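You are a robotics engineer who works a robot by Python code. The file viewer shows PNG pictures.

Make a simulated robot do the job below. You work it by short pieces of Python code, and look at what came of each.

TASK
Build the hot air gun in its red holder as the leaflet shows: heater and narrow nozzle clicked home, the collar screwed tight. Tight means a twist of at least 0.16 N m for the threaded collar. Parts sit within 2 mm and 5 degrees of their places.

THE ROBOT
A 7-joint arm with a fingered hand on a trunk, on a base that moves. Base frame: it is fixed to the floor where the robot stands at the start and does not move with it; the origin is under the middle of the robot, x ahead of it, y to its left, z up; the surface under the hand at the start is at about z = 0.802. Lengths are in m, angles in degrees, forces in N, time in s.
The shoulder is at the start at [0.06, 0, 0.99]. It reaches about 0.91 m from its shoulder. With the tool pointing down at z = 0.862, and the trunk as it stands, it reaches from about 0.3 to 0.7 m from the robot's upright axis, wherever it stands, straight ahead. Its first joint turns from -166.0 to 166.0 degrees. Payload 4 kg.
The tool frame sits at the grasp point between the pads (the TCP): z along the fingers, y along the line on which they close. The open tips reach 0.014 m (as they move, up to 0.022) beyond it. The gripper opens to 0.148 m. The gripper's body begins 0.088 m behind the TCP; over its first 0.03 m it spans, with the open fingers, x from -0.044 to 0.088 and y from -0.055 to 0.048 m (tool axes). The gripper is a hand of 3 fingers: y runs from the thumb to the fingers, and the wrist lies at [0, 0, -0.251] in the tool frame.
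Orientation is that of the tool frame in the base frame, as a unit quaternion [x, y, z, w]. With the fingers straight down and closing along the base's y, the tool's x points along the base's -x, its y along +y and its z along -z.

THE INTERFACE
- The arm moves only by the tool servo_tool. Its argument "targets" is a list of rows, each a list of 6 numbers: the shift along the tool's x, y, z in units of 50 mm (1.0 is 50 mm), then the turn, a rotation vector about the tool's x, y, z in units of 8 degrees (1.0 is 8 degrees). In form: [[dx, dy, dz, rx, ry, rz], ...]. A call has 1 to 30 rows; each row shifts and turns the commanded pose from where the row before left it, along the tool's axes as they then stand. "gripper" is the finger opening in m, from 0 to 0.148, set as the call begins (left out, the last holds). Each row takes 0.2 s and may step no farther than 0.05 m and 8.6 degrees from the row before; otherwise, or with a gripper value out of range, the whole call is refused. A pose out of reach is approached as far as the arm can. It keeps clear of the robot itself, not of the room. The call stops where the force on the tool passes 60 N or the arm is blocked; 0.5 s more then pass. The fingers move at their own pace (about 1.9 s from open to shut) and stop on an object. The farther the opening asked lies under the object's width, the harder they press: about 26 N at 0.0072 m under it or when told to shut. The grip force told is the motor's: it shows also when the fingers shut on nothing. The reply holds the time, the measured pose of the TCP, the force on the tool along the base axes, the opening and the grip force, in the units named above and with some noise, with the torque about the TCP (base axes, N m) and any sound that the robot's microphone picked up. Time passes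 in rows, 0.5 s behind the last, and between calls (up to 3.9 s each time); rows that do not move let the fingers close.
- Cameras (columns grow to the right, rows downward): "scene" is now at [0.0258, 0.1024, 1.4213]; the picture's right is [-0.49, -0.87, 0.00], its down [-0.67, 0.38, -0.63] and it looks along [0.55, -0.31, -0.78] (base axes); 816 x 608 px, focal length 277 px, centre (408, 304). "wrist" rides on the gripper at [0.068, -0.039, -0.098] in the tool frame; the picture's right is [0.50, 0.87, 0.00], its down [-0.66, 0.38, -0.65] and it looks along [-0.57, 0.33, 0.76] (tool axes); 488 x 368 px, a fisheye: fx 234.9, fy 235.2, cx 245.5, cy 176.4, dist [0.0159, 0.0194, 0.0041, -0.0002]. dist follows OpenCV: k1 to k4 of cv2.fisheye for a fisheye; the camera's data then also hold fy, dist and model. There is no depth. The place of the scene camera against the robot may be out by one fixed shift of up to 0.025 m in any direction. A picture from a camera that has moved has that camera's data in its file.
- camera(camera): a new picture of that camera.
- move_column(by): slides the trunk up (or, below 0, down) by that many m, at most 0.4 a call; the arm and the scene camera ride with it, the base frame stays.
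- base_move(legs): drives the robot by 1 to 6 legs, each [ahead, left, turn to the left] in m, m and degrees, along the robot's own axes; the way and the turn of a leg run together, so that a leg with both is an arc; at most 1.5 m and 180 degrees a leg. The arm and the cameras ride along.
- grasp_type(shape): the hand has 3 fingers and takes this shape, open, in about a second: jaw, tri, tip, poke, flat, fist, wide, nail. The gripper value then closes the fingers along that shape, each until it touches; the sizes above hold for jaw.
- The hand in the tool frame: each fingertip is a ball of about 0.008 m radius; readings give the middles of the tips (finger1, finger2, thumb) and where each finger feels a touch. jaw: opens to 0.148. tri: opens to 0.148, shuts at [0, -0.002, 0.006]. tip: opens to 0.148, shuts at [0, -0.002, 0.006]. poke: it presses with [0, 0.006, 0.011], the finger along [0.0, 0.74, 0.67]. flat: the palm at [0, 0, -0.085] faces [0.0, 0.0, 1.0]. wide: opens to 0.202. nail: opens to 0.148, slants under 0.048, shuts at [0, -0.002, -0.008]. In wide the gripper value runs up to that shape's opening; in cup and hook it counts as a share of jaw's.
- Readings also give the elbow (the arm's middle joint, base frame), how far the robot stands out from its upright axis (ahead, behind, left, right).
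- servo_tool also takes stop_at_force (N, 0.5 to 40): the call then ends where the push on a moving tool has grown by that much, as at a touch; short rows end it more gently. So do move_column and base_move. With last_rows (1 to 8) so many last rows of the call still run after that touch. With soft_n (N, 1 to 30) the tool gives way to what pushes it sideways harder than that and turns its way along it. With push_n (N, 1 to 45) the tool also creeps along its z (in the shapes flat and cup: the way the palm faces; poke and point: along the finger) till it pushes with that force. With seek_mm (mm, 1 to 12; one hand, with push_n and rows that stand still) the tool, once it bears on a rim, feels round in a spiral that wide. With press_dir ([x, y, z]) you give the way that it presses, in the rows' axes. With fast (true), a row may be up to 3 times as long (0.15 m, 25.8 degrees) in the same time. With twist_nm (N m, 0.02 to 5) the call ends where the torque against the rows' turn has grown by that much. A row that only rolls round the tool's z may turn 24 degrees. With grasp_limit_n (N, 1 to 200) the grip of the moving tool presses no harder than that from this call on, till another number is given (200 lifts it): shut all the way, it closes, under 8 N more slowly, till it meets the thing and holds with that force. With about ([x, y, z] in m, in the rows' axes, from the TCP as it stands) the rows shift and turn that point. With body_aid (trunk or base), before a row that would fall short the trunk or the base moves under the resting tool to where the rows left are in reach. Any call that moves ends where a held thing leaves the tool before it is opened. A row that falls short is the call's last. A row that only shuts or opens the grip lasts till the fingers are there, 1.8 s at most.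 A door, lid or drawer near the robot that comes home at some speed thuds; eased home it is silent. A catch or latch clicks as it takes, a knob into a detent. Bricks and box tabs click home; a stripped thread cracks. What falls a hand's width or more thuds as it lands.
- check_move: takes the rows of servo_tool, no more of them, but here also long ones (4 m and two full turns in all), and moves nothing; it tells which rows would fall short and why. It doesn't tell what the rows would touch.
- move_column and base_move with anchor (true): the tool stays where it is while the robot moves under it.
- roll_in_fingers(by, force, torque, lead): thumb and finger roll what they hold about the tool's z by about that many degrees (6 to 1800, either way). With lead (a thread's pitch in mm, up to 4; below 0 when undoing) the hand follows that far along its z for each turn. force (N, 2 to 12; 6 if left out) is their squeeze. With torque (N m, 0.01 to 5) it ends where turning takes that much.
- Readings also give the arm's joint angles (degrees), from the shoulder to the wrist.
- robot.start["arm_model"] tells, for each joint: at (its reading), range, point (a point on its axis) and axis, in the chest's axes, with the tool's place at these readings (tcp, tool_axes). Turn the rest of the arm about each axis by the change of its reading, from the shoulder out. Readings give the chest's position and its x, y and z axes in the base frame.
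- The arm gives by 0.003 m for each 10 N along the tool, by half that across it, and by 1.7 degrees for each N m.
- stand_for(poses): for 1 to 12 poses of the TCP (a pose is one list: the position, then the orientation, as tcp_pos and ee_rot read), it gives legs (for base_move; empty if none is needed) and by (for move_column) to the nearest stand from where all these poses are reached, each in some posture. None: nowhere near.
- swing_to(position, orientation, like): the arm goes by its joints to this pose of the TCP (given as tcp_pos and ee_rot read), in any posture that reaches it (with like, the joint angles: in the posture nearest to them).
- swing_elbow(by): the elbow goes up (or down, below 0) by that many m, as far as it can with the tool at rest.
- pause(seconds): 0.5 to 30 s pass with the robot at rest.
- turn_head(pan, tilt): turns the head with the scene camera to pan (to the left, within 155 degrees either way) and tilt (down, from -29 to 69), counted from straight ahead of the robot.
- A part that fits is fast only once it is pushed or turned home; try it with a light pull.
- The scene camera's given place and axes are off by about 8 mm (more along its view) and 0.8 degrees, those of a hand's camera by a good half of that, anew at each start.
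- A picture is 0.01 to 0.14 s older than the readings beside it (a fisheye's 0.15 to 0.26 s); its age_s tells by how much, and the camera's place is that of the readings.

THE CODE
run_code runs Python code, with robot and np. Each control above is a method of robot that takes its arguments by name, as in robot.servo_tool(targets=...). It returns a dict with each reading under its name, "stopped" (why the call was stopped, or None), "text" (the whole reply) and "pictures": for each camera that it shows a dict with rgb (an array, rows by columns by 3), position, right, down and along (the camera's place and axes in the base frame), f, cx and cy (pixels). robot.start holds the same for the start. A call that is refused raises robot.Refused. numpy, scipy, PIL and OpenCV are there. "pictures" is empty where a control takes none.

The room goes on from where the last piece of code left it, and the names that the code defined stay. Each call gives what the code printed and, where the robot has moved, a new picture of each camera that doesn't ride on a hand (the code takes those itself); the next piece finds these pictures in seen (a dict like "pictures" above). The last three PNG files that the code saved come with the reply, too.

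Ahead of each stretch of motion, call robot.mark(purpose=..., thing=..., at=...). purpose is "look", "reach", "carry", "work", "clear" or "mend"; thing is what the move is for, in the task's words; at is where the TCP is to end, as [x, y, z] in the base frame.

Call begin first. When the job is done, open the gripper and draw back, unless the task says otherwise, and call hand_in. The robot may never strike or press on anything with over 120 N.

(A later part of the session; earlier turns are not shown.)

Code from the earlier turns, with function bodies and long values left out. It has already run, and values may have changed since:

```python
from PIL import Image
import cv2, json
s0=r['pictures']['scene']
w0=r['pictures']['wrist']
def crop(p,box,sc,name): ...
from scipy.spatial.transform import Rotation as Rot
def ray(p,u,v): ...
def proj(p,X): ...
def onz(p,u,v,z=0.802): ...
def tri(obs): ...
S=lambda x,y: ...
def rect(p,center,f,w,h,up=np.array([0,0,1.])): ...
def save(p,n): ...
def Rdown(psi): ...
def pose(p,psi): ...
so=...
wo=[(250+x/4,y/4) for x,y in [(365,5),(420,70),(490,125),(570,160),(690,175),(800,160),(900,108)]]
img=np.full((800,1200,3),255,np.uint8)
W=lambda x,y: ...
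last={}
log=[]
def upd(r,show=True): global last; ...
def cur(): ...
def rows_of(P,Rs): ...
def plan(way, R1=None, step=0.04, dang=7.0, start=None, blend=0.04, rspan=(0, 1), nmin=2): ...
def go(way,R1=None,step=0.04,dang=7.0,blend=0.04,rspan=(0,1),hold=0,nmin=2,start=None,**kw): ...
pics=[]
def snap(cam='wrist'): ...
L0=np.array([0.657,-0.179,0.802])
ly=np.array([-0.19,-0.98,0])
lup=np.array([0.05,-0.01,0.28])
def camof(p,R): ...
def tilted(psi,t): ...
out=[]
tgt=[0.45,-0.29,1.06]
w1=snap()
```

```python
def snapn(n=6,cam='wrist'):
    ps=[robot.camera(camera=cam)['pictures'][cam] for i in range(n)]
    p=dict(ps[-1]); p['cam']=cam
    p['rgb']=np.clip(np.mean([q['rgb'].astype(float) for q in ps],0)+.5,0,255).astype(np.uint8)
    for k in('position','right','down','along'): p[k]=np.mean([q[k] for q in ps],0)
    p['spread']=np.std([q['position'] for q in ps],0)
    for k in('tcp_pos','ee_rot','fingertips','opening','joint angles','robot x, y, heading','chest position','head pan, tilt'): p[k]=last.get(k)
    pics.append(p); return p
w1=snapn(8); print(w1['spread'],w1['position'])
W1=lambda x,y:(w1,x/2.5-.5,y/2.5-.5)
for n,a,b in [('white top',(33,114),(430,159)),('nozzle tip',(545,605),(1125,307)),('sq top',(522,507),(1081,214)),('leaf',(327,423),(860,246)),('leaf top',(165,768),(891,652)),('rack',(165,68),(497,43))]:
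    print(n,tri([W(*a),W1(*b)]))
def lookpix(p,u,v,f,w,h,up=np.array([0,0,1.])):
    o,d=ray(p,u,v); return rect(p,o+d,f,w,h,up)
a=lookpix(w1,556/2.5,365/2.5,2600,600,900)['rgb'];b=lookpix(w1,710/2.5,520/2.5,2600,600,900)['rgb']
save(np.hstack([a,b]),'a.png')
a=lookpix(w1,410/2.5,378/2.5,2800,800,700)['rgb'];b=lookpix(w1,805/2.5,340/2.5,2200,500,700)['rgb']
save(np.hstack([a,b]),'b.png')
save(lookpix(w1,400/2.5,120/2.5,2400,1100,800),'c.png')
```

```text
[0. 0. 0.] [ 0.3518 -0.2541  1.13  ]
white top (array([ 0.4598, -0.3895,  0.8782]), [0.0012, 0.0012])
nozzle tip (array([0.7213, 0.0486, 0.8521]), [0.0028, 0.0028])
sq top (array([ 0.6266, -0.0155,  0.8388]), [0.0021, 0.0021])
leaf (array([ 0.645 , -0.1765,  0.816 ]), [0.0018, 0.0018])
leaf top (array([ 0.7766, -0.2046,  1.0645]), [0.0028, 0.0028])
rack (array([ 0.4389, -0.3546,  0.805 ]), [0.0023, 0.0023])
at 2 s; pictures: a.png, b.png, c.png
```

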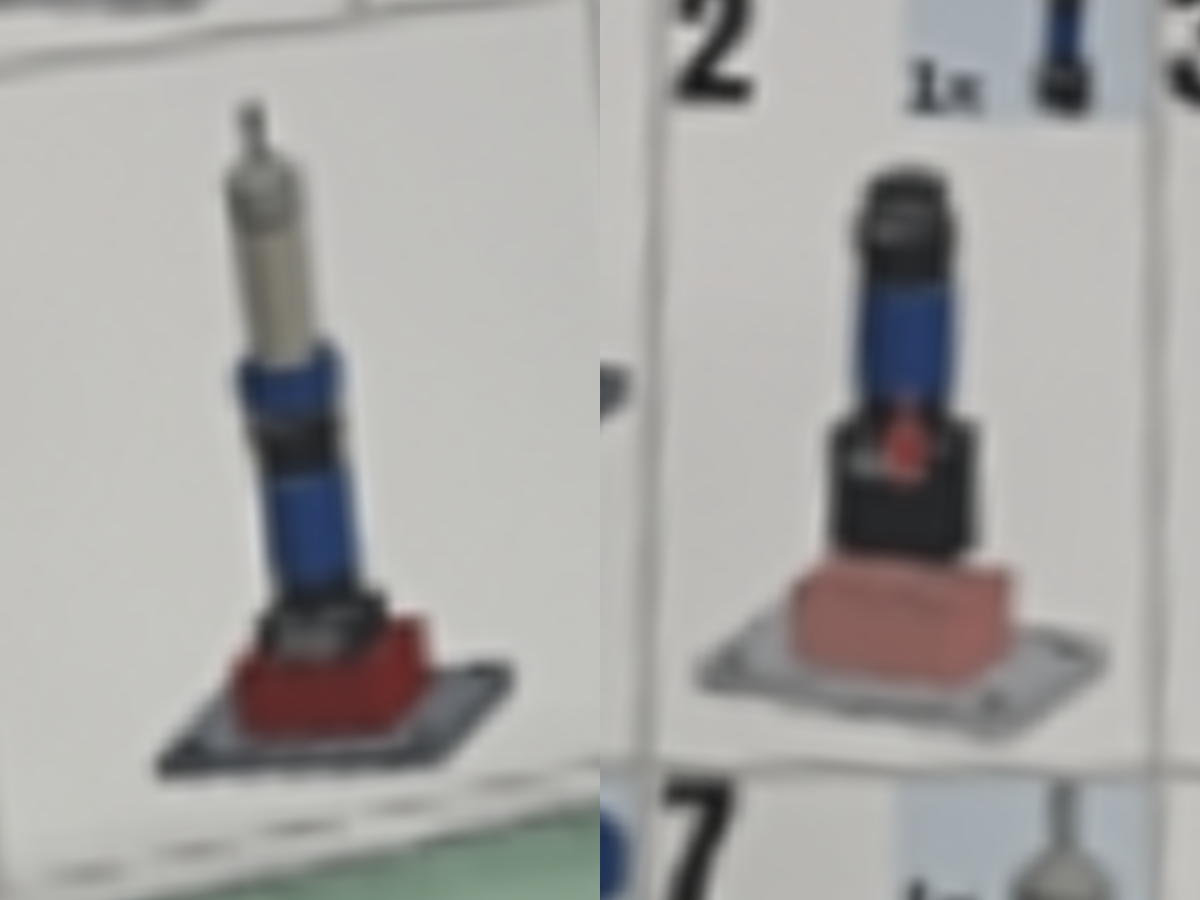

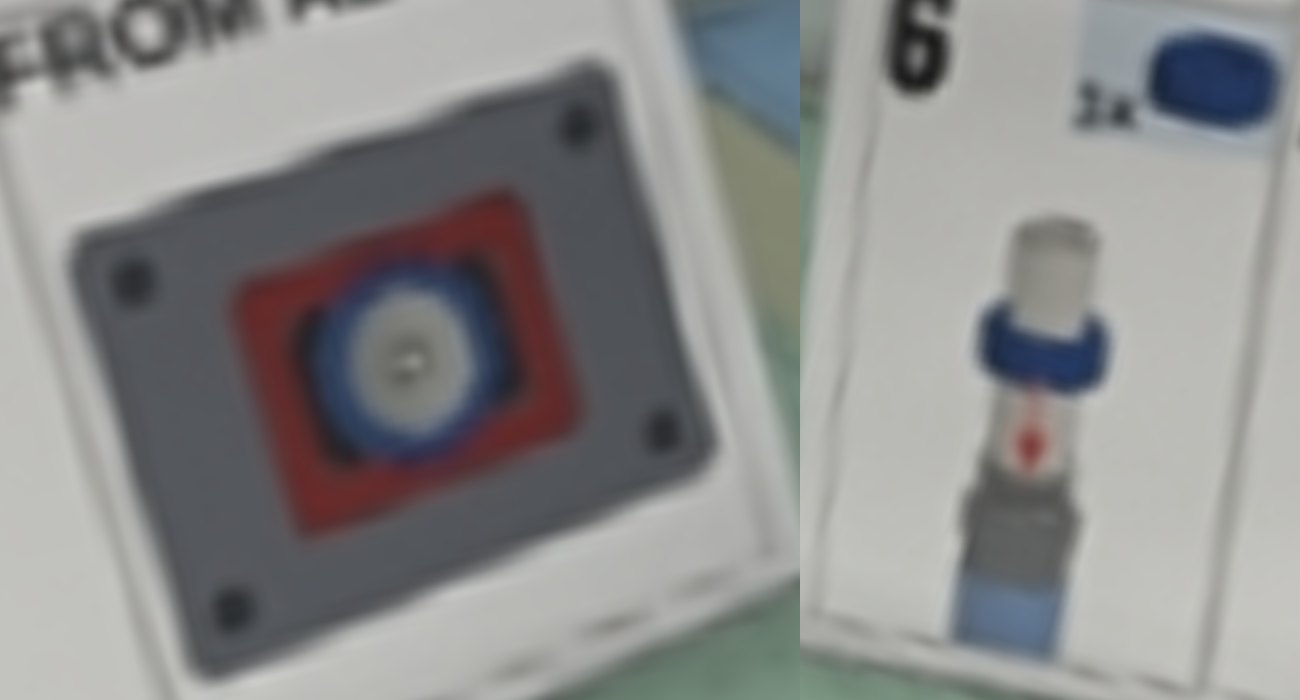

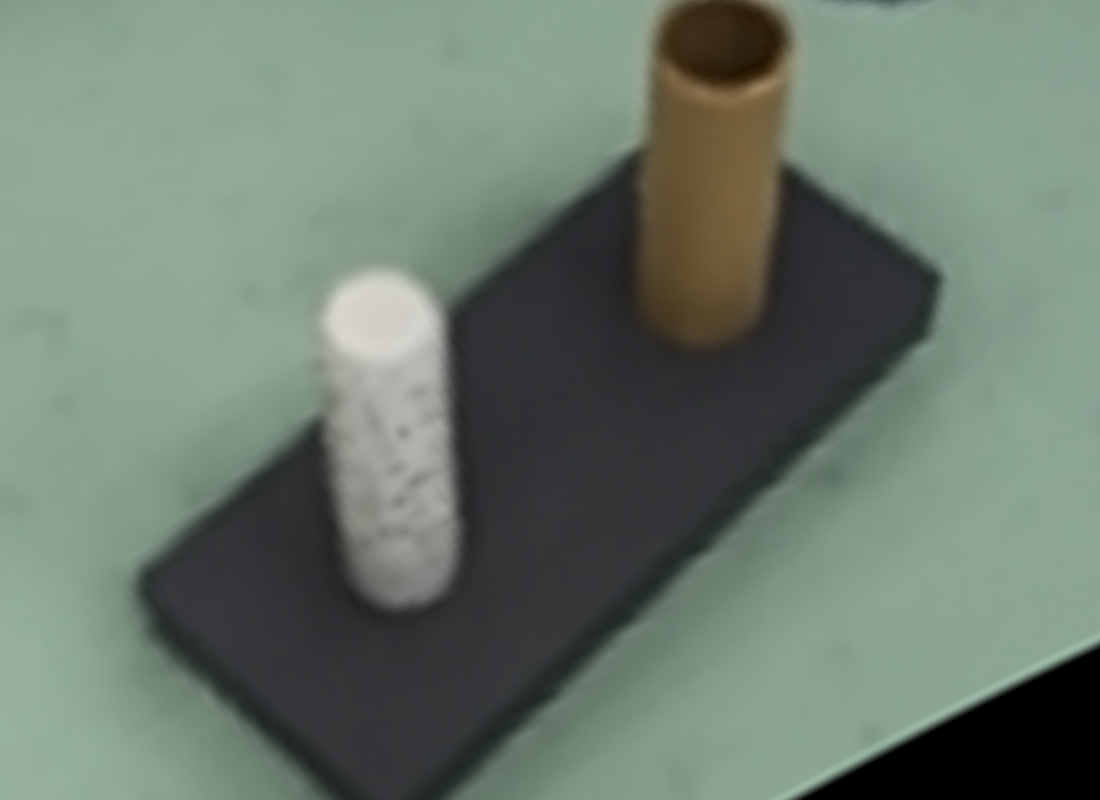

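```python
robot.mark(purpose='look',thing='floor on the way to the handle',at=last['tcp_pos'])
upd(robot.turn_head(pan=70,tilt=58))
s2=snapn(1,'scene')
im=s2['rgb'].copy()
for c in [(0,0),(0.04,0.26),(0.09,0.51),(0.3,0.52),(0.49,0.51)]:
    q=proj(s2,[[c[0]+0.3*np.cos(a),c[1]+0.3*np.sin(a),0] for a in np.linspace(0,6.283,40)]); cv2.polylines(im,[q.astype(np.int32)],False,(255,0,0))
save(im,'a.png'); print({k:v for k,v in s2.items() if k!='rgb'})
```

```text
t 4.7 tcp [0.4509, -0.2889, 1.0602] z [ 0.2911 -0.1047 -0.951 ] psi -19.8 F [-0.2, -0.4, -0.1] M [0.01, -0.01, 0.01] open 0.148 ff 0.0 STOP None
    fingertips: [[0.0712, 0.0404, 0.0061], [-0.0706, 0.0415, 0.0064], [-0.0002, -0.0816, 0.0054]] | joint angles: [-6.8, 14.0, -56.1, 90.9, 21.5, 66.1, -93.3] | robot x, y, heading: [-0.0009, -0.0023, -0.0]
{'position': array([-0.0299,  0.2333,  1.4098]), 'right': array([ 0.9396, -0.3423,  0.    ]), 'down': array([-0.2904, -0.7969, -0.5298]), 'along': array([ 0.1814,  0.4978, -0.8481]), 'f': 277.2, 'cx': 408.0, 'cy': 304.0, 'age_s': 0.07, 'cam': 'scene', 'spread': array([0., 0., 0.]), 'tcp_pos': [0.4509, -0.2889, 1.0602], 'ee_rot': [0.416, 0.896, 0.014, 0.156], 'fingertips': [[0.0712, 0.0404, 0.0061], [-0.0706, 0.0415, 0.0064], [-0.0002, -0.0816, 0.0054]], 'opening': 0.148, 'joint angles': [-6.8, 14.0, -56.1, 90.9, 21.5, 66.1, -93.3], 'robot x, y, heading': [-0.0009, -0.0023, -0.0], 'chest position': [0.0001, -0.0001, 0.9901], 'head pan, tilt': [70.0, 58.0]}
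at 5 s; pictures: scene, a.png
```

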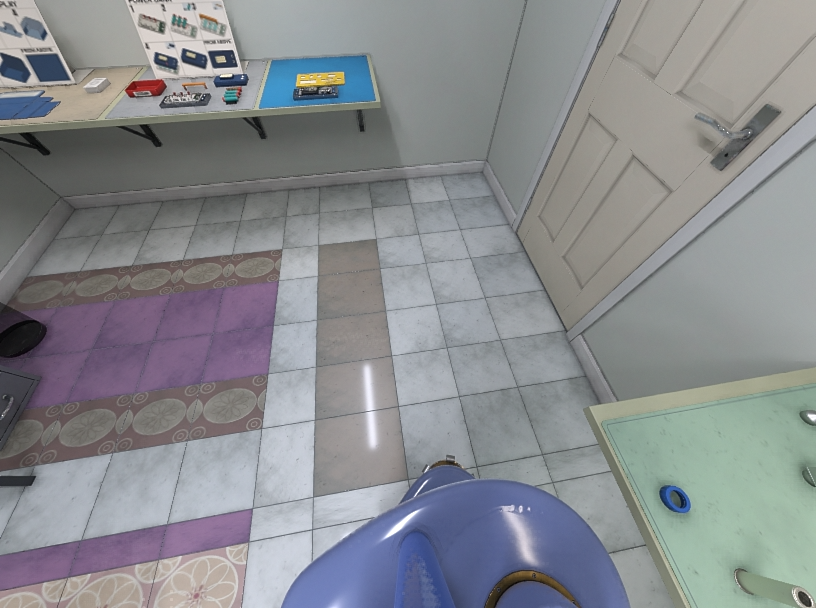

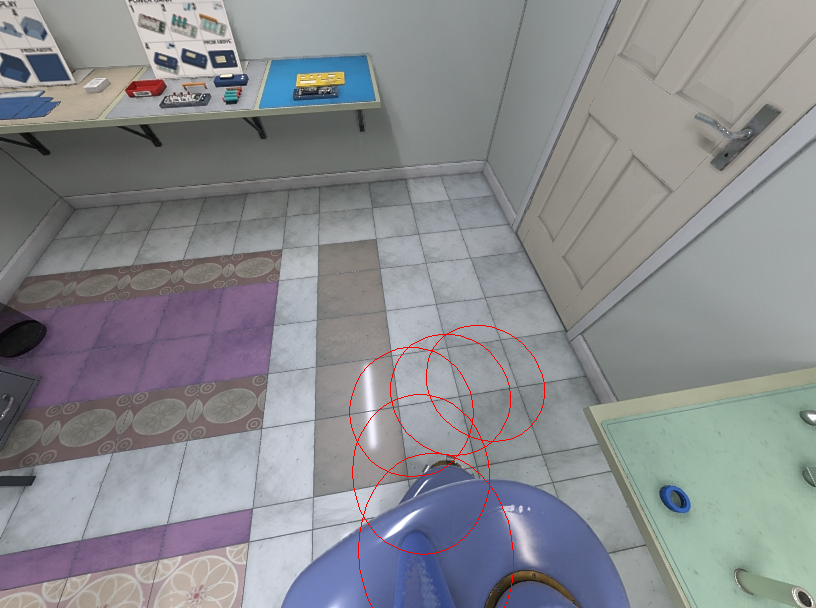

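```python
TH=np.radians(-12)
def nt(n,t): return np.array([n*np.cos(TH)-t*np.sin(TH),n*np.sin(TH)+t*np.cos(TH)])
def legs_to(pts):
    x,y,h=last['robot x, y, heading']; L=[]
    for X,Y,H in pts:
        th=np.radians(H-h); a=np.radians(h)+th/2
        d=np.array([X-x,Y-y]); k=np.sinc(th/2/np.pi)
        L.append([float((d[0]*np.cos(a)+d[1]*np.sin(a))/k),float((-d[0]*np.sin(a)+d[1]*np.cos(a))/k),float(H-h)])
        x,y,h=X,Y,H
    return L
L=legs_to([(*nt(-0.02,0.53),-10),(*nt(0.37,0.61),-22)]); print(L)
robot.mark(purpose='reach',thing='handle',at=[0.835,-0.005,0.93])
upd(robot.turn_head(pan=-25,tilt=50))
upd(robot.move_column(by=0.1))
upd(robot.base_move(legs=L))
w2=snapn(4); s3=snapn(2,'scene')
crop(w2,(0,0,488,368),2.5,'a.png')
```

```text
[[0.04549366635612013, 0.5315309182784225, -10.0], [0.3841712282945904, 0.10720598223060147, -12.0]]
t 6.8 tcp [0.4508, -0.2889, 1.0602] z [ 0.2911 -0.1047 -0.951 ] psi -19.8 F [0.8, -0.1, 0.2] M [0.02, 0.01, -0.01] open 0.148 ff 0.0 STOP None
    fingertips: [[0.0712, 0.0404, 0.0061], [-0.0706, 0.0415, 0.0064], [-0.0002, -0.0816, 0.0054]] | joint angles: [-6.8, 14.0, -56.1, 90.9, 21.5, 66.1, -93.3] | robot x, y, heading: [-0.0009, -0.0023, -0.0]
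t 8.6 tcp [0.4505, -0.2888, 1.1599] z [ 0.2911 -0.1047 -0.951 ] psi -19.8 F [-0.7, 0.2, 0.2] M [0.01, -0.04, 0.0] open 0.148 ff 0.0 STOP None
    fingertips: [[0.0712, 0.0404, 0.0061], [-0.0706, 0.0415, 0.0064], [-0.0002, -0.0816, 0.0054]] | joint angles: [-8.4, 14.6, -58.3, 91.0, 22.6, 66.2, -94.1] | robot x, y, heading: [-0.0009, -0.0023, -0.0]
t 15.0 tcp [0.7964, 0.0845, 1.1594] z [ 0.2314 -0.2059 -0.9508] psi -41.6 F [0.4, 0.2, 1.0] M [0.02, -0.04, 0.0] open 0.148 ff 0.0 STOP None
    fingertips: [[0.0712, 0.0404, 0.0061], [-0.0706, 0.0415, 0.0064], [-0.0002, -0.0816, 0.0054]] | joint angles: [-8.4, 14.6, -58.3, 90.9, 22.6, 66.3, -94.0] | robot x, y, heading: [0.4884, 0.5191, -21.7]
at 15 s; pictures: scene, a.png
```

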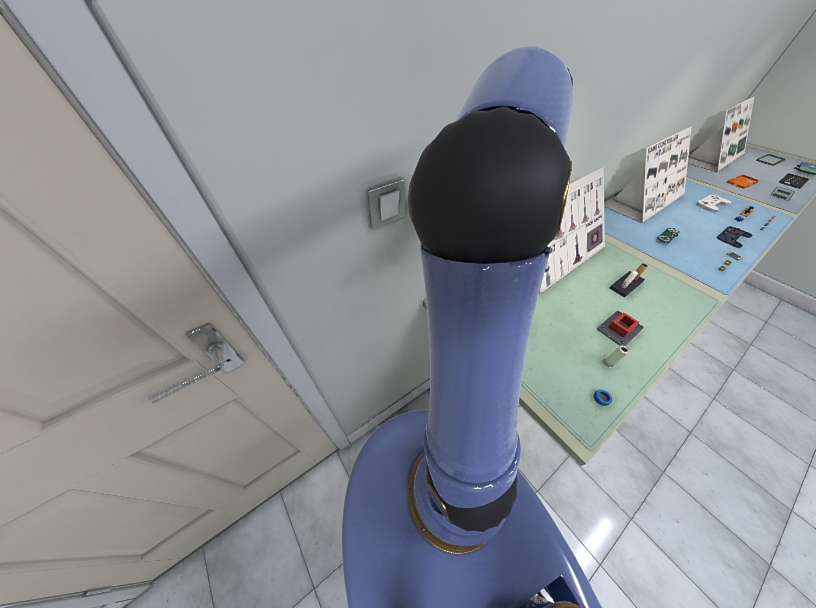

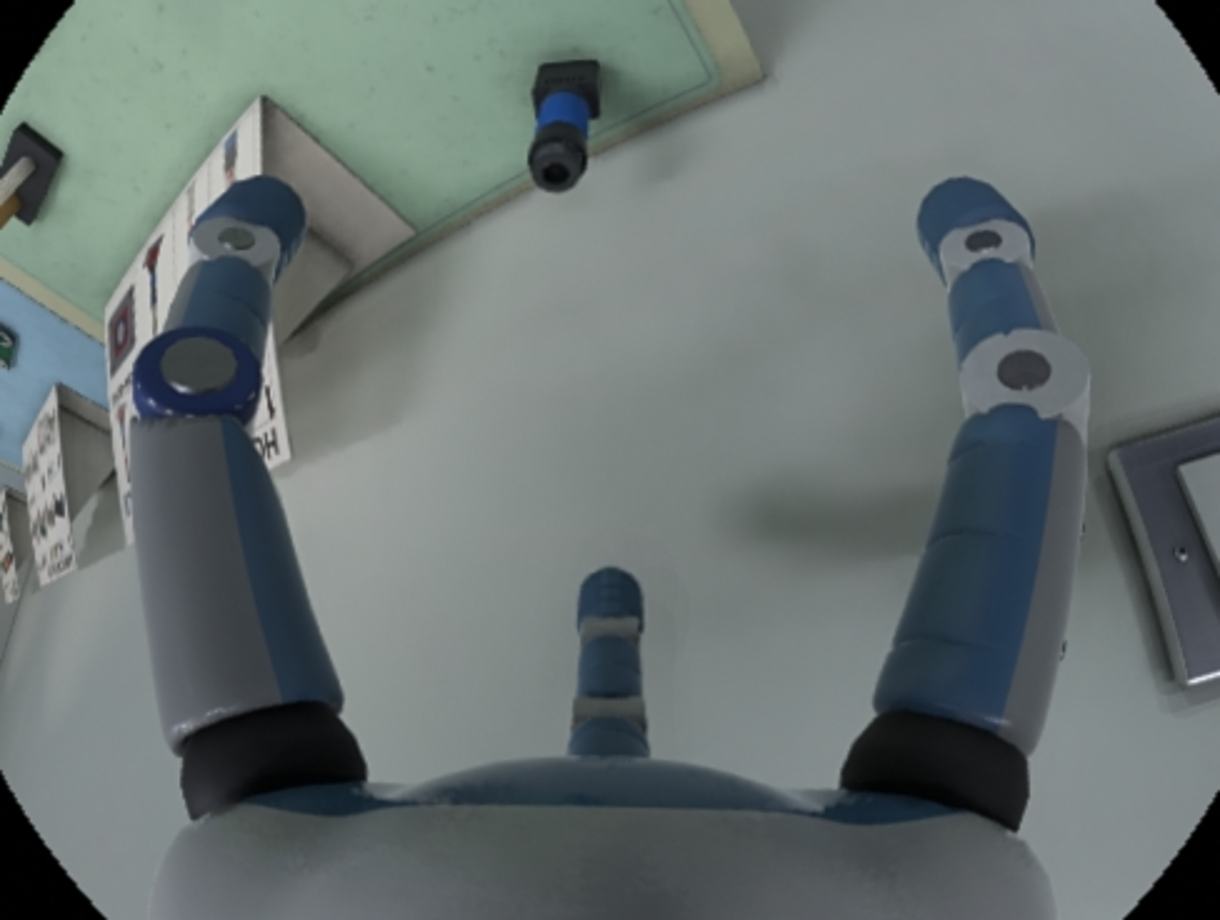

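```python
W2=lambda x,y:(w2,x/2.5-.5,y/2.5-.5)
def NT(P): return np.array([P[0]*np.cos(TH)+P[1]*np.sin(TH),-P[0]*np.sin(TH)+P[1]*np.cos(TH),P[2]])
for n,o in [('handle top',[W(435,712),W2(555,175)]),('corner',[W(525,657),W2(765,78)]),('leaf',[W(327,423),W1(860,246),W2(263,97)]),('leaf top',[W(165,768),W1(891,652),W2(290,460)])]:
    X,e=tri(o);print(n,X,e,NT(X))
for x,y in [(765,78),(650,128),(530,188),(415,248)]: print(NT(onz(*W2(x,y))))
for u,v in [(340,450),(429,390)]: print(NT(onz(s3,u,v,0.0)))
for u,v in [(486,170),(515,232),(568,340),(605,404)]: print(NT(onz(s2,u,v,0.0)))
def gam(im,g=0.55): return (255*(im/255.)**g).astype(np.uint8)
a=lookpix(w2,562/2.5,125/2.5,2600,700,800)
save(gam(a['rgb']),'a.png')
a=lookpix(w0,447/2.5,655/2.5,2600,600,800)
save(gam(a['rgb']),'b.png')
```

```text
handle top [ 0.8424 -0.0043  0.9244] [0.0005, 0.0005] [0.8249 0.171  0.9244]
corner [0.938  0.1153 0.7835] [0.0, 0.0] [0.8935 0.3078 0.7835]
leaf [ 0.6585 -0.1752  0.8017] [0.0042, 0.003, 0.0022] [ 0.6806 -0.0344  0.8017]
leaf top [ 0.8025 -0.2054  1.0608] [0.005, 0.0046, 0.0013] [ 0.8277 -0.0341  1.0608]
[0.8843 0.3076 0.802 ]
[0.8853 0.2096 0.802 ]
[0.8859 0.0941 0.802 ]
[ 0.8806 -0.0392  0.802 ]
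[0.8806 0.8026 0.    ]
[0.8728 0.2503 0.    ]
[0.8982 2.3448 0.    ]
[0.8884 1.589  0.    ]
[0.8911 0.7372 0.    ]
[0.9193 0.3882 0.    ]
at 15 s; pictures: a.png, b.png
```

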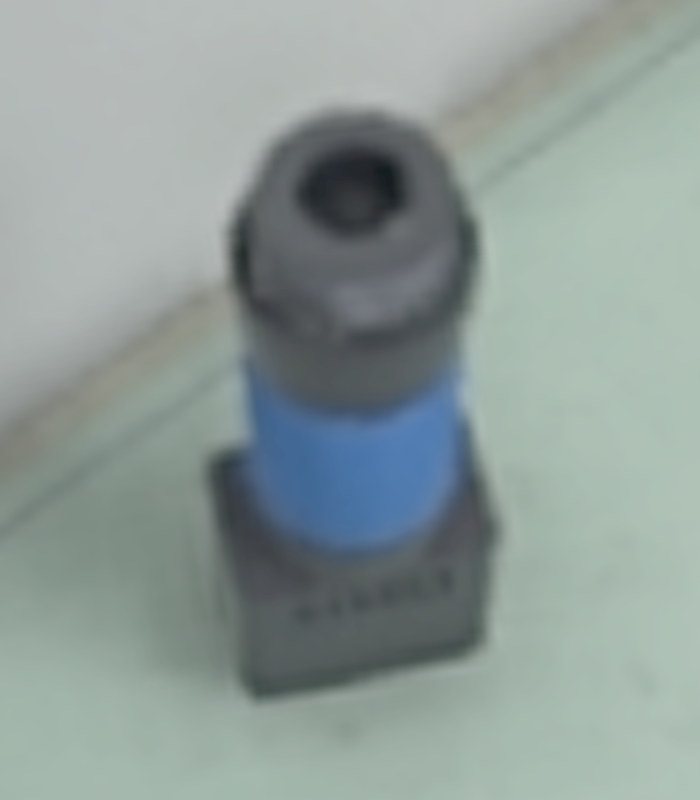

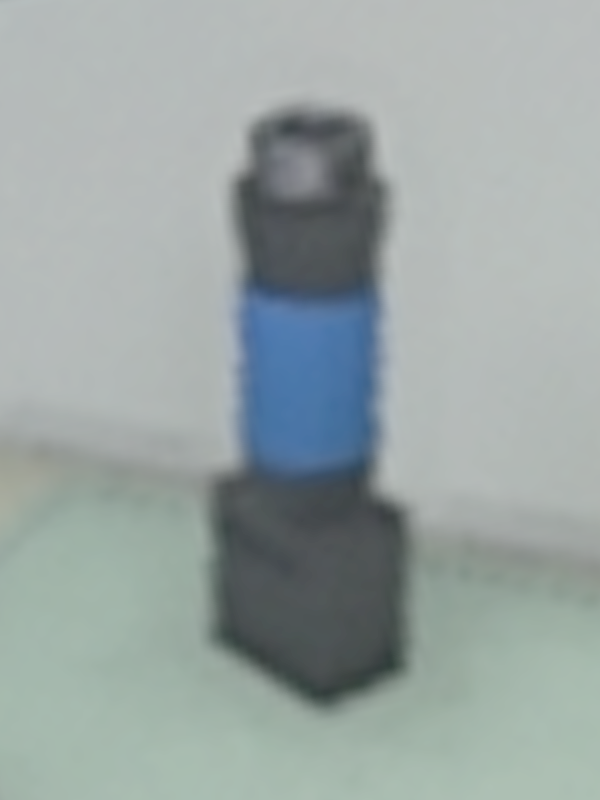

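```python
a=Image.fromarray(s0['rgb']).crop((330,60,480,320)).resize((750,1300),Image.BICUBIC); im=np.array(a)
def to(q,box,sc): return ((np.atleast_2d(q)+.5-np.array(box[:2]))*sc)
p0=np.array([0.3768,-0.0766,1.0384])
for dz,r in [(0.1,0.048),(0.18,0.04),(0.251,0.045)]:
    q=to(proj(s0,[p0+[r*np.cos(t),r*np.sin(t),dz] for t in np.linspace(0,6.283,40)]),(330,60),5); cv2.polylines(im,[q.astype(np.int32)],False,(255,0,0))
R0=Rot.from_quat([0.001,1,0,0])
for t in robot.start['fingertips']:
    q=to(proj(s0,p0+R0.apply(t)),(330,60),5)[0]; cv2.circle(im,tuple(q.astype(int)),4,(255,255,0),-1)
save(im,'a.png')
print(last['elbow'],last['stands out'])
```

```text
[0.6369, 0.447, 1.4123] [0.538, 0.34, 0.323, 0.357]
at 15 s; pictures: a.png
```

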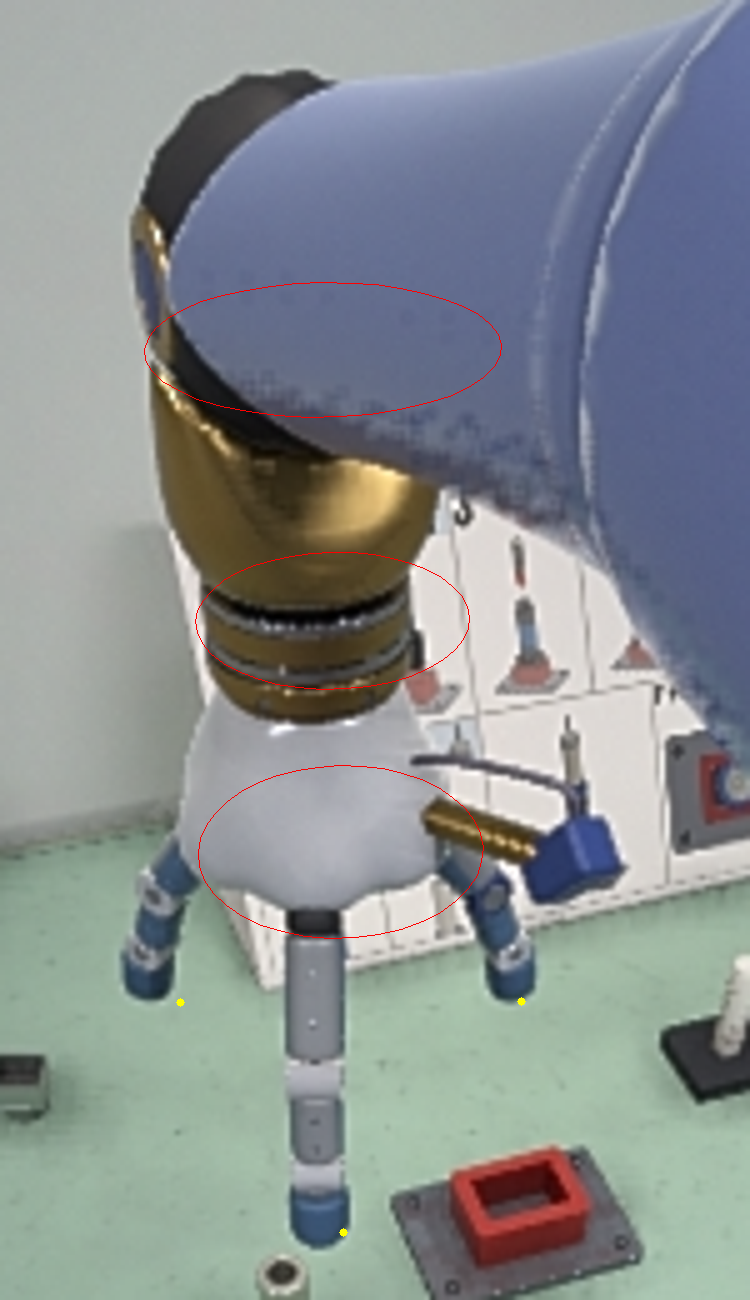

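```python
a=lookpix(w2,562/2.5,125/2.5,2600,700,800)
c1,c2=onz(a,255,698),onz(a,483,655); print(c1,c2,np.linalg.norm(c2-c1),np.degrees(np.arctan2(*(c2-c1)[[1,0]])))
tgt=[0.835,0.0,0.995]
rows=plan([tgt],Rdown(-72),step=0.03,dang=6)
print(robot.check_move(targets=rows)['text'])
robot.mark(purpose='reach',thing='handle',at=[0.842,-0.004,0.878])
go([tgt],Rdown(-72),step=0.03,dang=6,gripper=0.07,stop_at_force=None) if False else upd(robot.servo_tool(targets=rows,gripper=0.07))
w3=snapn(4)
crop(w3,(0,0,488,368),2.5,'a.png')
```

```text
[0.839  0.0287 0.802 ] [ 0.8123 -0.0028  0.802 ] 0.04125084190195196 -130.31331066978822
every row is in reach
fingertips at the last pose, as now bent (base frame): [[0.891, 0.062, 0.989], [0.862, -0.077, 0.989], [0.756, 0.018, 0.99]]
t 17.8 tcp [0.8366, 0.0009, 0.9953] z [-0.0044 -0.001  -1.    ] psi -71.6 F [-0.7, -0.1, 0.1] M [0.04, -0.03, -0.02] open 0.0687 ff 0.1 STOP None
    fingertips: [[0.0376, 0.0214, 0.0073], [-0.0363, 0.0206, 0.0057], [0.0002, -0.0435, 0.0058]] | joint angles: [13.0, 52.5, -50.8, 63.8, 38.4, 79.7, -68.0] | joints allow a turn about the tool's z of: [250.0, -120.0] | robot x, y, heading: [0.4882, 0.5192, -21.7]
at 18 s; pictures: scene, a.png
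```

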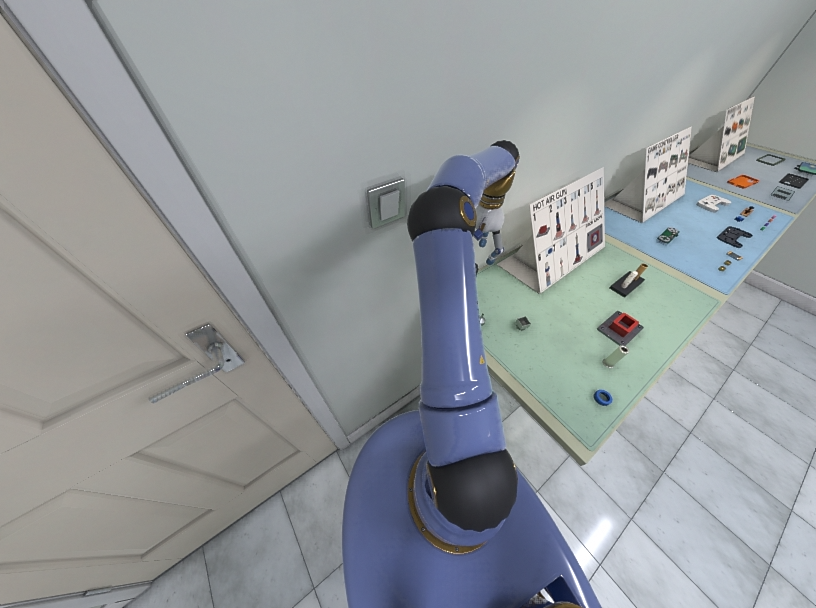

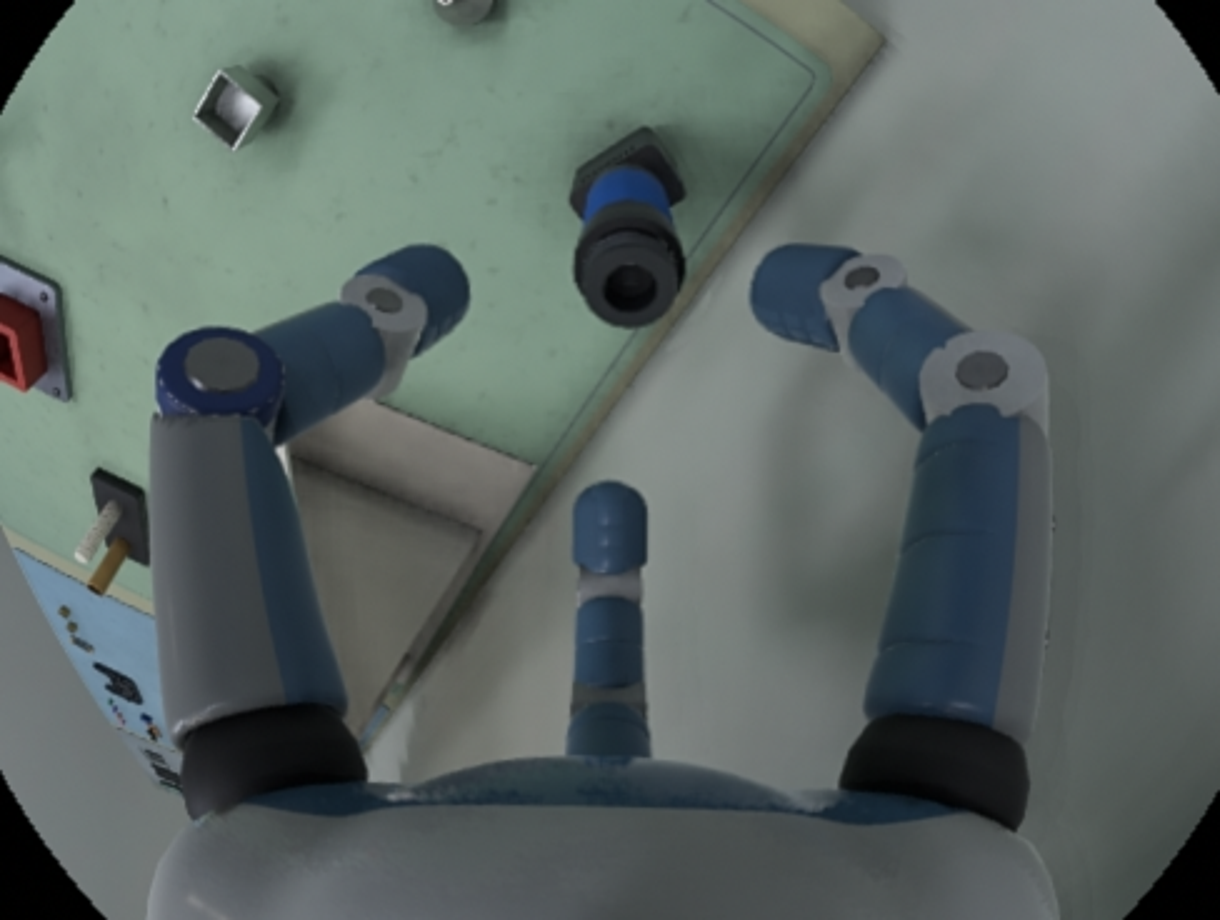

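```python
for k in('tcp_pos','ee_rot','fingertips'): w0[k]=robot.start[k]
def camtool(p):
    R=Rot.from_quat(p['ee_rot']).inv()
    return R.apply(p['position']-np.array(p['tcp_pos'])),R.apply(np.array([p['right'],p['down'],p['along']]))
for p in (w0,w1,w2,w3): print(*[x.round(4).tolist() for x in camtool(p)])
def sph(p,C,r,n=60):
    d=C-p['position'];L=np.linalg.norm(d);d=d/L
    e1=np.cross(d,[0.3,0.2,1]);e1/=np.linalg.norm(e1);e2=np.cross(d,e1)
    rr=r*np.sqrt(1-(r/L)**2);cc=C-d*r*r/L
    return np.array([cc+rr*(np.cos(t)*e1+np.sin(t)*e2) for t in np.linspace(0,2*np.pi,n)])
def draw(v,P,col=(255,0,0),closed=False):
    q=np.atleast_2d(proj(v,P)); cv2.polylines(v['rgb'],[(q*16).astype(np.int32)],closed,col,1,cv2.LINE_AA,4)
def tips(p): return np.array(p['tcp_pos'])+Rot.from_quat(p['ee_rot']).apply(p['fingertips'])
rowsim=[]
for p in (w0,w3):
    ims=[]
    for C in tips(p):
        v=rect(p,C,1800,440,440,up=-p['down']); v['rgb']=gam(v['rgb'],0.7); draw(v,sph(v,C,0.008)); ims.append(v['rgb'])
    rowsim.append(np.hstack(ims))
save(np.vstack(rowsim),'a.png')
def ortho(p,x0,x1,y0,y1,res=0.001,z=0.802):
    xs=np.arange(x1,x0,-res);ys=np.arange(y1,y0,-res)
    X,Y=np.meshgrid(xs,ys,indexing='ij')
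    m=proj(p,np.stack([X.ravel(),Y.ravel(),np.full(X.size,z)],1)).reshape(*X.shape,2).astype(np.float32)
    return cv2.remap(p['rgb'],m[...,0],m[...,1],cv2.INTER_CUBIC)
o=[ortho(p,0.28,0.98,-0.5,0.25,0.0012) for p in (w0,w1,w2,w3)]
save(np.vstack([np.hstack(o[:2]),np.hstack(o[2:])]),'b.png')
```

```text
[0.066, -0.0397, -0.0977] [[0.5008, 0.8656, -0.0002], [-0.6549, 0.3788, -0.6538], [-0.5659, 0.3276, 0.7566]]
[0.0673, -0.0396, -0.0988] [[0.4996, 0.8663, -0.0027], [-0.6552, 0.3759, -0.6554], [-0.5666, 0.3292, 0.7553]]
[0.0672, -0.0382, -0.0995] [[0.5006, 0.8657, 0.0008], [-0.6552, 0.3795, -0.6532], [-0.5658, 0.3265, 0.7572]]
[0.0671, -0.0397, -0.1002] [[0.4998, 0.8661, -0.0008], [-0.6562, 0.378, -0.653], [-0.5653, 0.327, 0.7573]]
at 18 s; pictures: a.png, b.png
```

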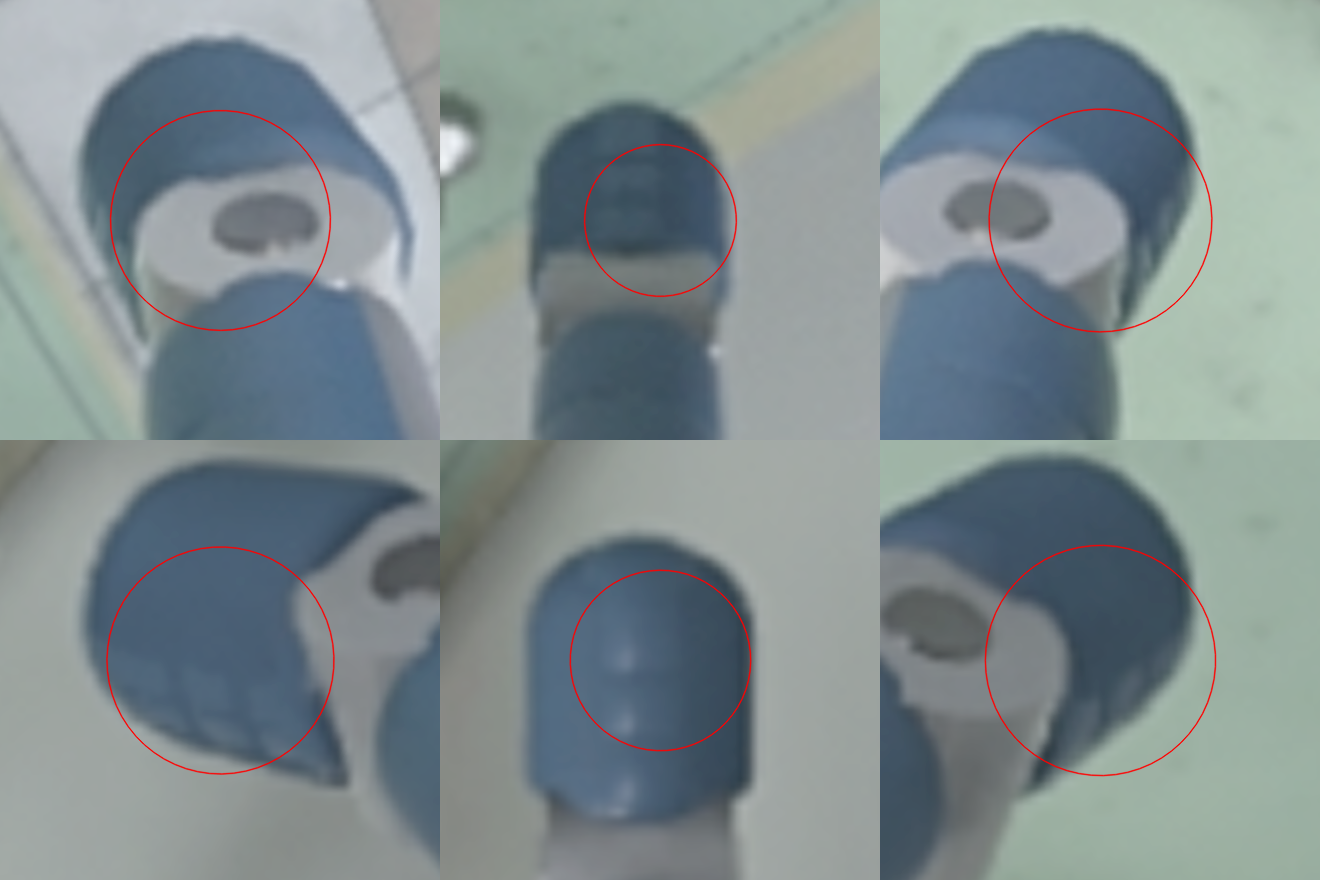

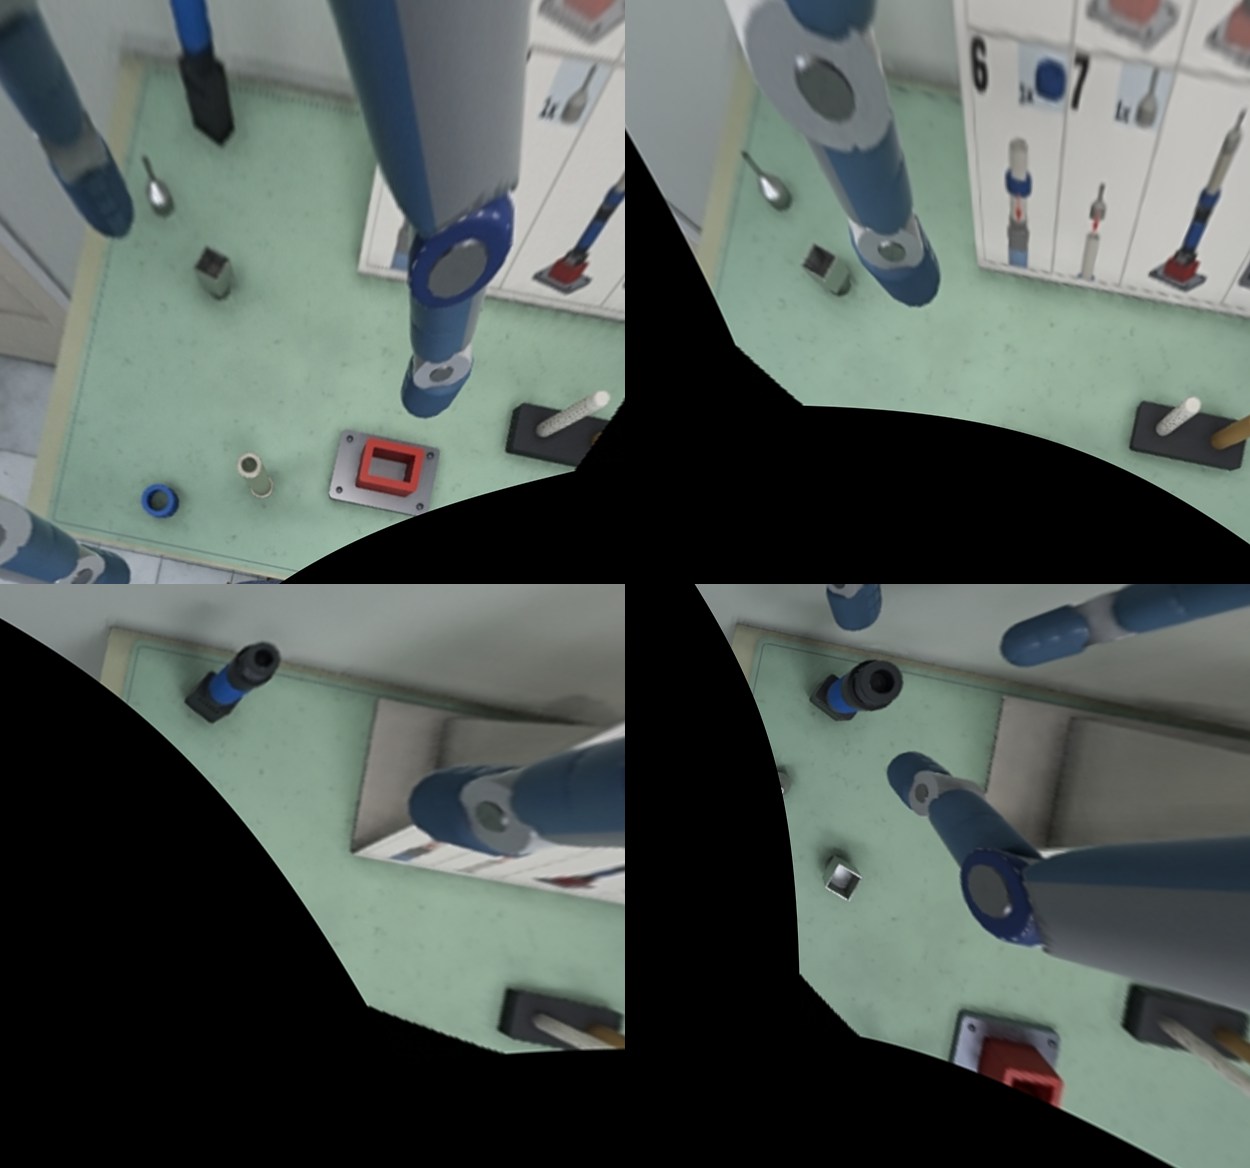

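```python
from scipy.optimize import least_squares
from scipy import ndimage as ndi
def rays(p,uv):
    uv=np.atleast_2d(uv); xd=(uv[:,0]-p['cx'])/p['f']; yd=(uv[:,1]-p['cy'])/p.get('fy',p['f'])
    if p.get('model')=='fisheye':
        td=np.hypot(xd,yd); th=td.copy(); k=p['dist']
        for i in range(8):
            th-=(th*(1+k[0]*th**2+k[1]*th**4+k[2]*th**6+k[3]*th**8)-td)/(1+3*k[0]*th**2+5*k[1]*th**4+7*k[2]*th**6+9*k[3]*th**8)
        s=np.sin(th)/np.maximum(td,1e-9); d=np.stack([xd*s,yd*s,np.cos(th)],1)
    else: d=np.stack([xd,yd,np.ones_like(xd)],1)
    d=d@np.array([p['right'],p['down'],p['along']]); return d/np.linalg.norm(d,axis=1,keepdims=True)
NOMP=np.array([0.067,-0.0393,-0.099]); 
_r=np.array([0.5,0.8660254,0]); _a=np.array([-0.5659,0.3267,0.757]);_a-=_r*(_a@_r);_a/=np.linalg.norm(_a); NOMA=np.array([_r,np.cross(_a,_r),_a])
def cal(p,c,mode='cam',e=np.zeros(6)):
    # c: shift (camera axes) and turn of the mount
    if mode=='cam':
        A=np.array([p['right'],p['down'],p['along']]); U,_,Vt=np.linalg.svd(A); A=U@Vt; o=np.array(p['position'])
    else:
        R=Rot.from_quat(p['ee_rot']); A=R.apply(NOMA); o=np.array(p['tcp_pos'])+R.apply(NOMP)
    o=o+c[:3]@A+e[:3]; A=Rot.from_rotvec(c[3:6]).as_matrix().T@A; A=Rot.from_rotvec(e[3:]).apply(A)
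    return dict(p,position=o,right=A[0],down=A[1],along=A[2])
OX=(0.25,0.97,-0.62,0.26); RES=0.0008
def orth2(p,z=0.802):
    xs=np.arange(OX[1],OX[0],-RES);ys=np.arange(OX[3],OX[2],-RES)
    X,Y=np.meshgrid(xs,ys,indexing='ij'); P=np.stack([X.ravel(),Y.ravel(),np.full(X.size,z)],1)
    m=proj(p,P).reshape(*X.shape,2).astype(np.float32)
    im=cv2.remap(p['rgb'].astype(np.float32),m[...,0],m[...,1],cv2.INTER_CUBIC)
    dist=np.linalg.norm(P-p['position'],axis=1).reshape(X.shape)
    g=(im[...,1]>im[...,0]*1.1)&(im[...,1]>im[...,2]*1.04)&(im[...,1]>70)&(dist<0.56)&(((P-p['position'])@p['along']).reshape(X.shape)>0.3*dist)
    g=ndi.binary_erosion(ndi.binary_closing(g,iterations=3),iterations=6)
    L=np.log(np.maximum(im.mean(2),5)); gf=g.astype(np.float32)
    hp=(cv2.GaussianBlur(L,(0,0),1.6)-cv2.GaussianBlur(L*gf,(0,0),5)/np.maximum(cv2.GaussianBlur(gf,(0,0),5),1e-3))*gf
    return hp.astype(np.float32),g
def match(pa,pb,oa,ob,h=26,sr=20,thr=0.62):
    out=[]; both=oa[1]&ob[1]
    for i in range(h+sr,both.shape[0]-h-sr,30):
        for j in range(h+sr,both.shape[1]-h-sr,30):
            if both[i-h:i+h,j-h:j+h].mean()<0.85: continue
            c=cv2.matchTemplate(ob[0][i-h-sr:i+h+sr,j-h-sr:j+h+sr],oa[0][i-h:i+h,j-h:j+h],cv2.TM_CCOEFF_NORMED)
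            a,b=np.unravel_index(c.argmax(),c.shape)
            if c[a,b]<thr or min(a,b)<1 or max(a,b)>2*sr-1: continue
            c2=c.copy();c2[max(a-5,0):a+6,max(b-5,0):b+6]=0
            if c2.max()>c[a,b]-0.15: continue
            da=.5*(c[a-1,b]-c[a+1,b])/(c[a-1,b]-2*c[a,b]+c[a+1,b]);db=.5*(c[a,b-1]-c[a,b+1])/(c[a,b-1]-2*c[a,b]+c[a,b+1])
            A=np.array([OX[1]-(i-.5)*RES,OX[3]-(j-.5)*RES,0.802]);B=A-np.array([a+da-sr,b+db-sr,0])*RES
            out.append(np.r_[proj(pa,A),proj(pb,B)])
    return np.array(out)
views=[];orths=[];M={}
def addview(p,c=np.zeros(6)):
    q=cal(p,c); o=orth2(q); j=len(views)
    for i in range(j):
        m=match(orths[i][0],q,orths[i][1],o)
        if len(m)>=3: M[(i,j)]=m
    views.append(p);orths.append((q,o))
    print(j,{k:len(v) for k,v in M.items() if k[1]==j})
for p in (w0,w1,w2,w3): addview(p)
def ba(mode='cam',sp=0.0005,sr=0.0015,extra=None,nx=0):
    n=len(views)
    def res(x):
        c=x[:6];zt=x[6];E=x[7:7+6*n].reshape(n,6);V=[cal(p,c,mode,e) for p,e in zip(views,E)];r=[]
        for (i,j),m in M.items():
            da=rays(V[i],m[:,:2]);db=rays(V[j],m[:,2:])
            A=V[i]['position']+da*((zt-V[i]['position'][2])/da[:,2])[:,None];B=V[j]['position']+db*((zt-V[j]['position'][2])/db[:,2])[:,None]
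            r.append(((A-B)[:,:2]/0.0007).ravel()/max(1,np.sqrt(len(m)/15)))
        r=[np.concatenate(r)]; r[0]=np.sign(r[0])*np.sqrt(2*(np.sqrt(1+r[0]**2)-1))
        r+=[c[:3]/0.004,c[3:]/0.008,[(zt-0.802)/0.002],(E[:,:3]/sp).ravel(),(E[:,3:]/sr).ravel()]
        if extra: r.append(extra(c,V,x[7+6*n:]))
        return np.concatenate(r)
    x0=np.r_[np.zeros(6),0.802,np.zeros(6*n+nx)]
    s=least_squares(res,x0,x_scale=0.001)
    cov=np.linalg.inv(s.jac.T@s.jac)
    print(mode,'cost %.1f'%s.cost,'c mm',(s.x[:3]*1e3).round(2),'deg',np.degrees(s.x[3:6]).round(2),'zt %.4f'%s.x[6],'sd',(np.sqrt(np.diag(cov))[:7]*1e3).round(2))
    return s.x
for mode in('cam','tcp'):
    x=ba(mode); print((x[7:].reshape(-1,6)*1e3).round(1))
```

```text
0 {}
1 {(0, 1): 72}
2 {(0, 2): 14, (1, 2): 5}
3 {(0, 3): 53, (1, 3): 34, (2, 3): 17}
cam cost 15.5 c mm [1.81 2.69 0.93] deg [-0.27 -0.1  -0.4 ] zt 0.8016 sd [0.87 1.27 1.3  1.31 1.68 1.67 1.55]
[[-0.   0.   0.8 -1.  -1.4  1. ]
 [ 0.1  0.  -0.6 -0.3  0.6 -0.4]
 [ 0.3  0.2  0.1  0.6 -0.8  0.9]
 [-0.3 -0.2 -0.2  0.5 -0.5 -1.2]]
tcp cost 15.6 c mm [0.66 3.09 0.72] deg [-0.24 -0.05 -0.36] zt 0.8014 sd [0.87 1.27 1.3  1.32 1.68 1.67 1.55]
[[-0.  -0.1  0.2 -1.4 -0.2  1.3]
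 [-0.   0.1 -0.5  0.2  0.1 -0.5]
 [ 0.4  0.2  0.2  0.2 -1.   1.4]
 [-0.4 -0.2  0.1 -0.2 -0.  -1.7]]
at 18 s; pictures: none, as the robot has not moved
```

```python
CAL=ba('tcp')[:6]
def C(p): return cal(p,CAL,'tcp')
def circ(c,r,ax=(0,0,1),n=72):
    ax=np.array(ax,float);ax/=np.linalg.norm(ax);e1=np.cross([0,1,0],ax);e1/=np.linalg.norm(e1);e2=np.cross(ax,e1)
    t=np.linspace(0,2*np.pi,n)[:,None]; return np.array(c)+r*(np.cos(t)*e1+np.sin(t)*e2)
def rectpts(c,a,b,h):
    u=np.array([np.cos(np.radians(h)),np.sin(np.radians(h)),0]);v=np.array([-u[1],u[0],0])
    return np.array([np.array(c)+sa*a/2*u+sb*b/2*v for sa,sb in [(1,1),(1,-1),(-1,-1),(-1,1),(1,1)]])
def view(p,X,mm=0.12,w=700,h=700,g=0.6):
    q=C(p) if p.get('model')=='fisheye' else p
    v=rect(q,X,np.linalg.norm(np.array(X)-q['position'])/(mm/1000),w,h); v['rgb']=gam(v['rgb'],g); return v
v2=view(w2,[0.842,-0.004,0.875],0.15,600,900);v3=view(w3,[0.842,-0.004,0.885],0.12,700,900)
save(np.hstack([v2['rgb'],v3['rgb']]),'a.png')
```

```text
tcp cost 15.6 c mm [0.66 3.09 0.72] deg [-0.24 -0.05 -0.36] zt 0.8014 sd [0.87 1.27 1.3  1.32 1.68 1.67 1.55]
at 18 s; pictures: a.png
```

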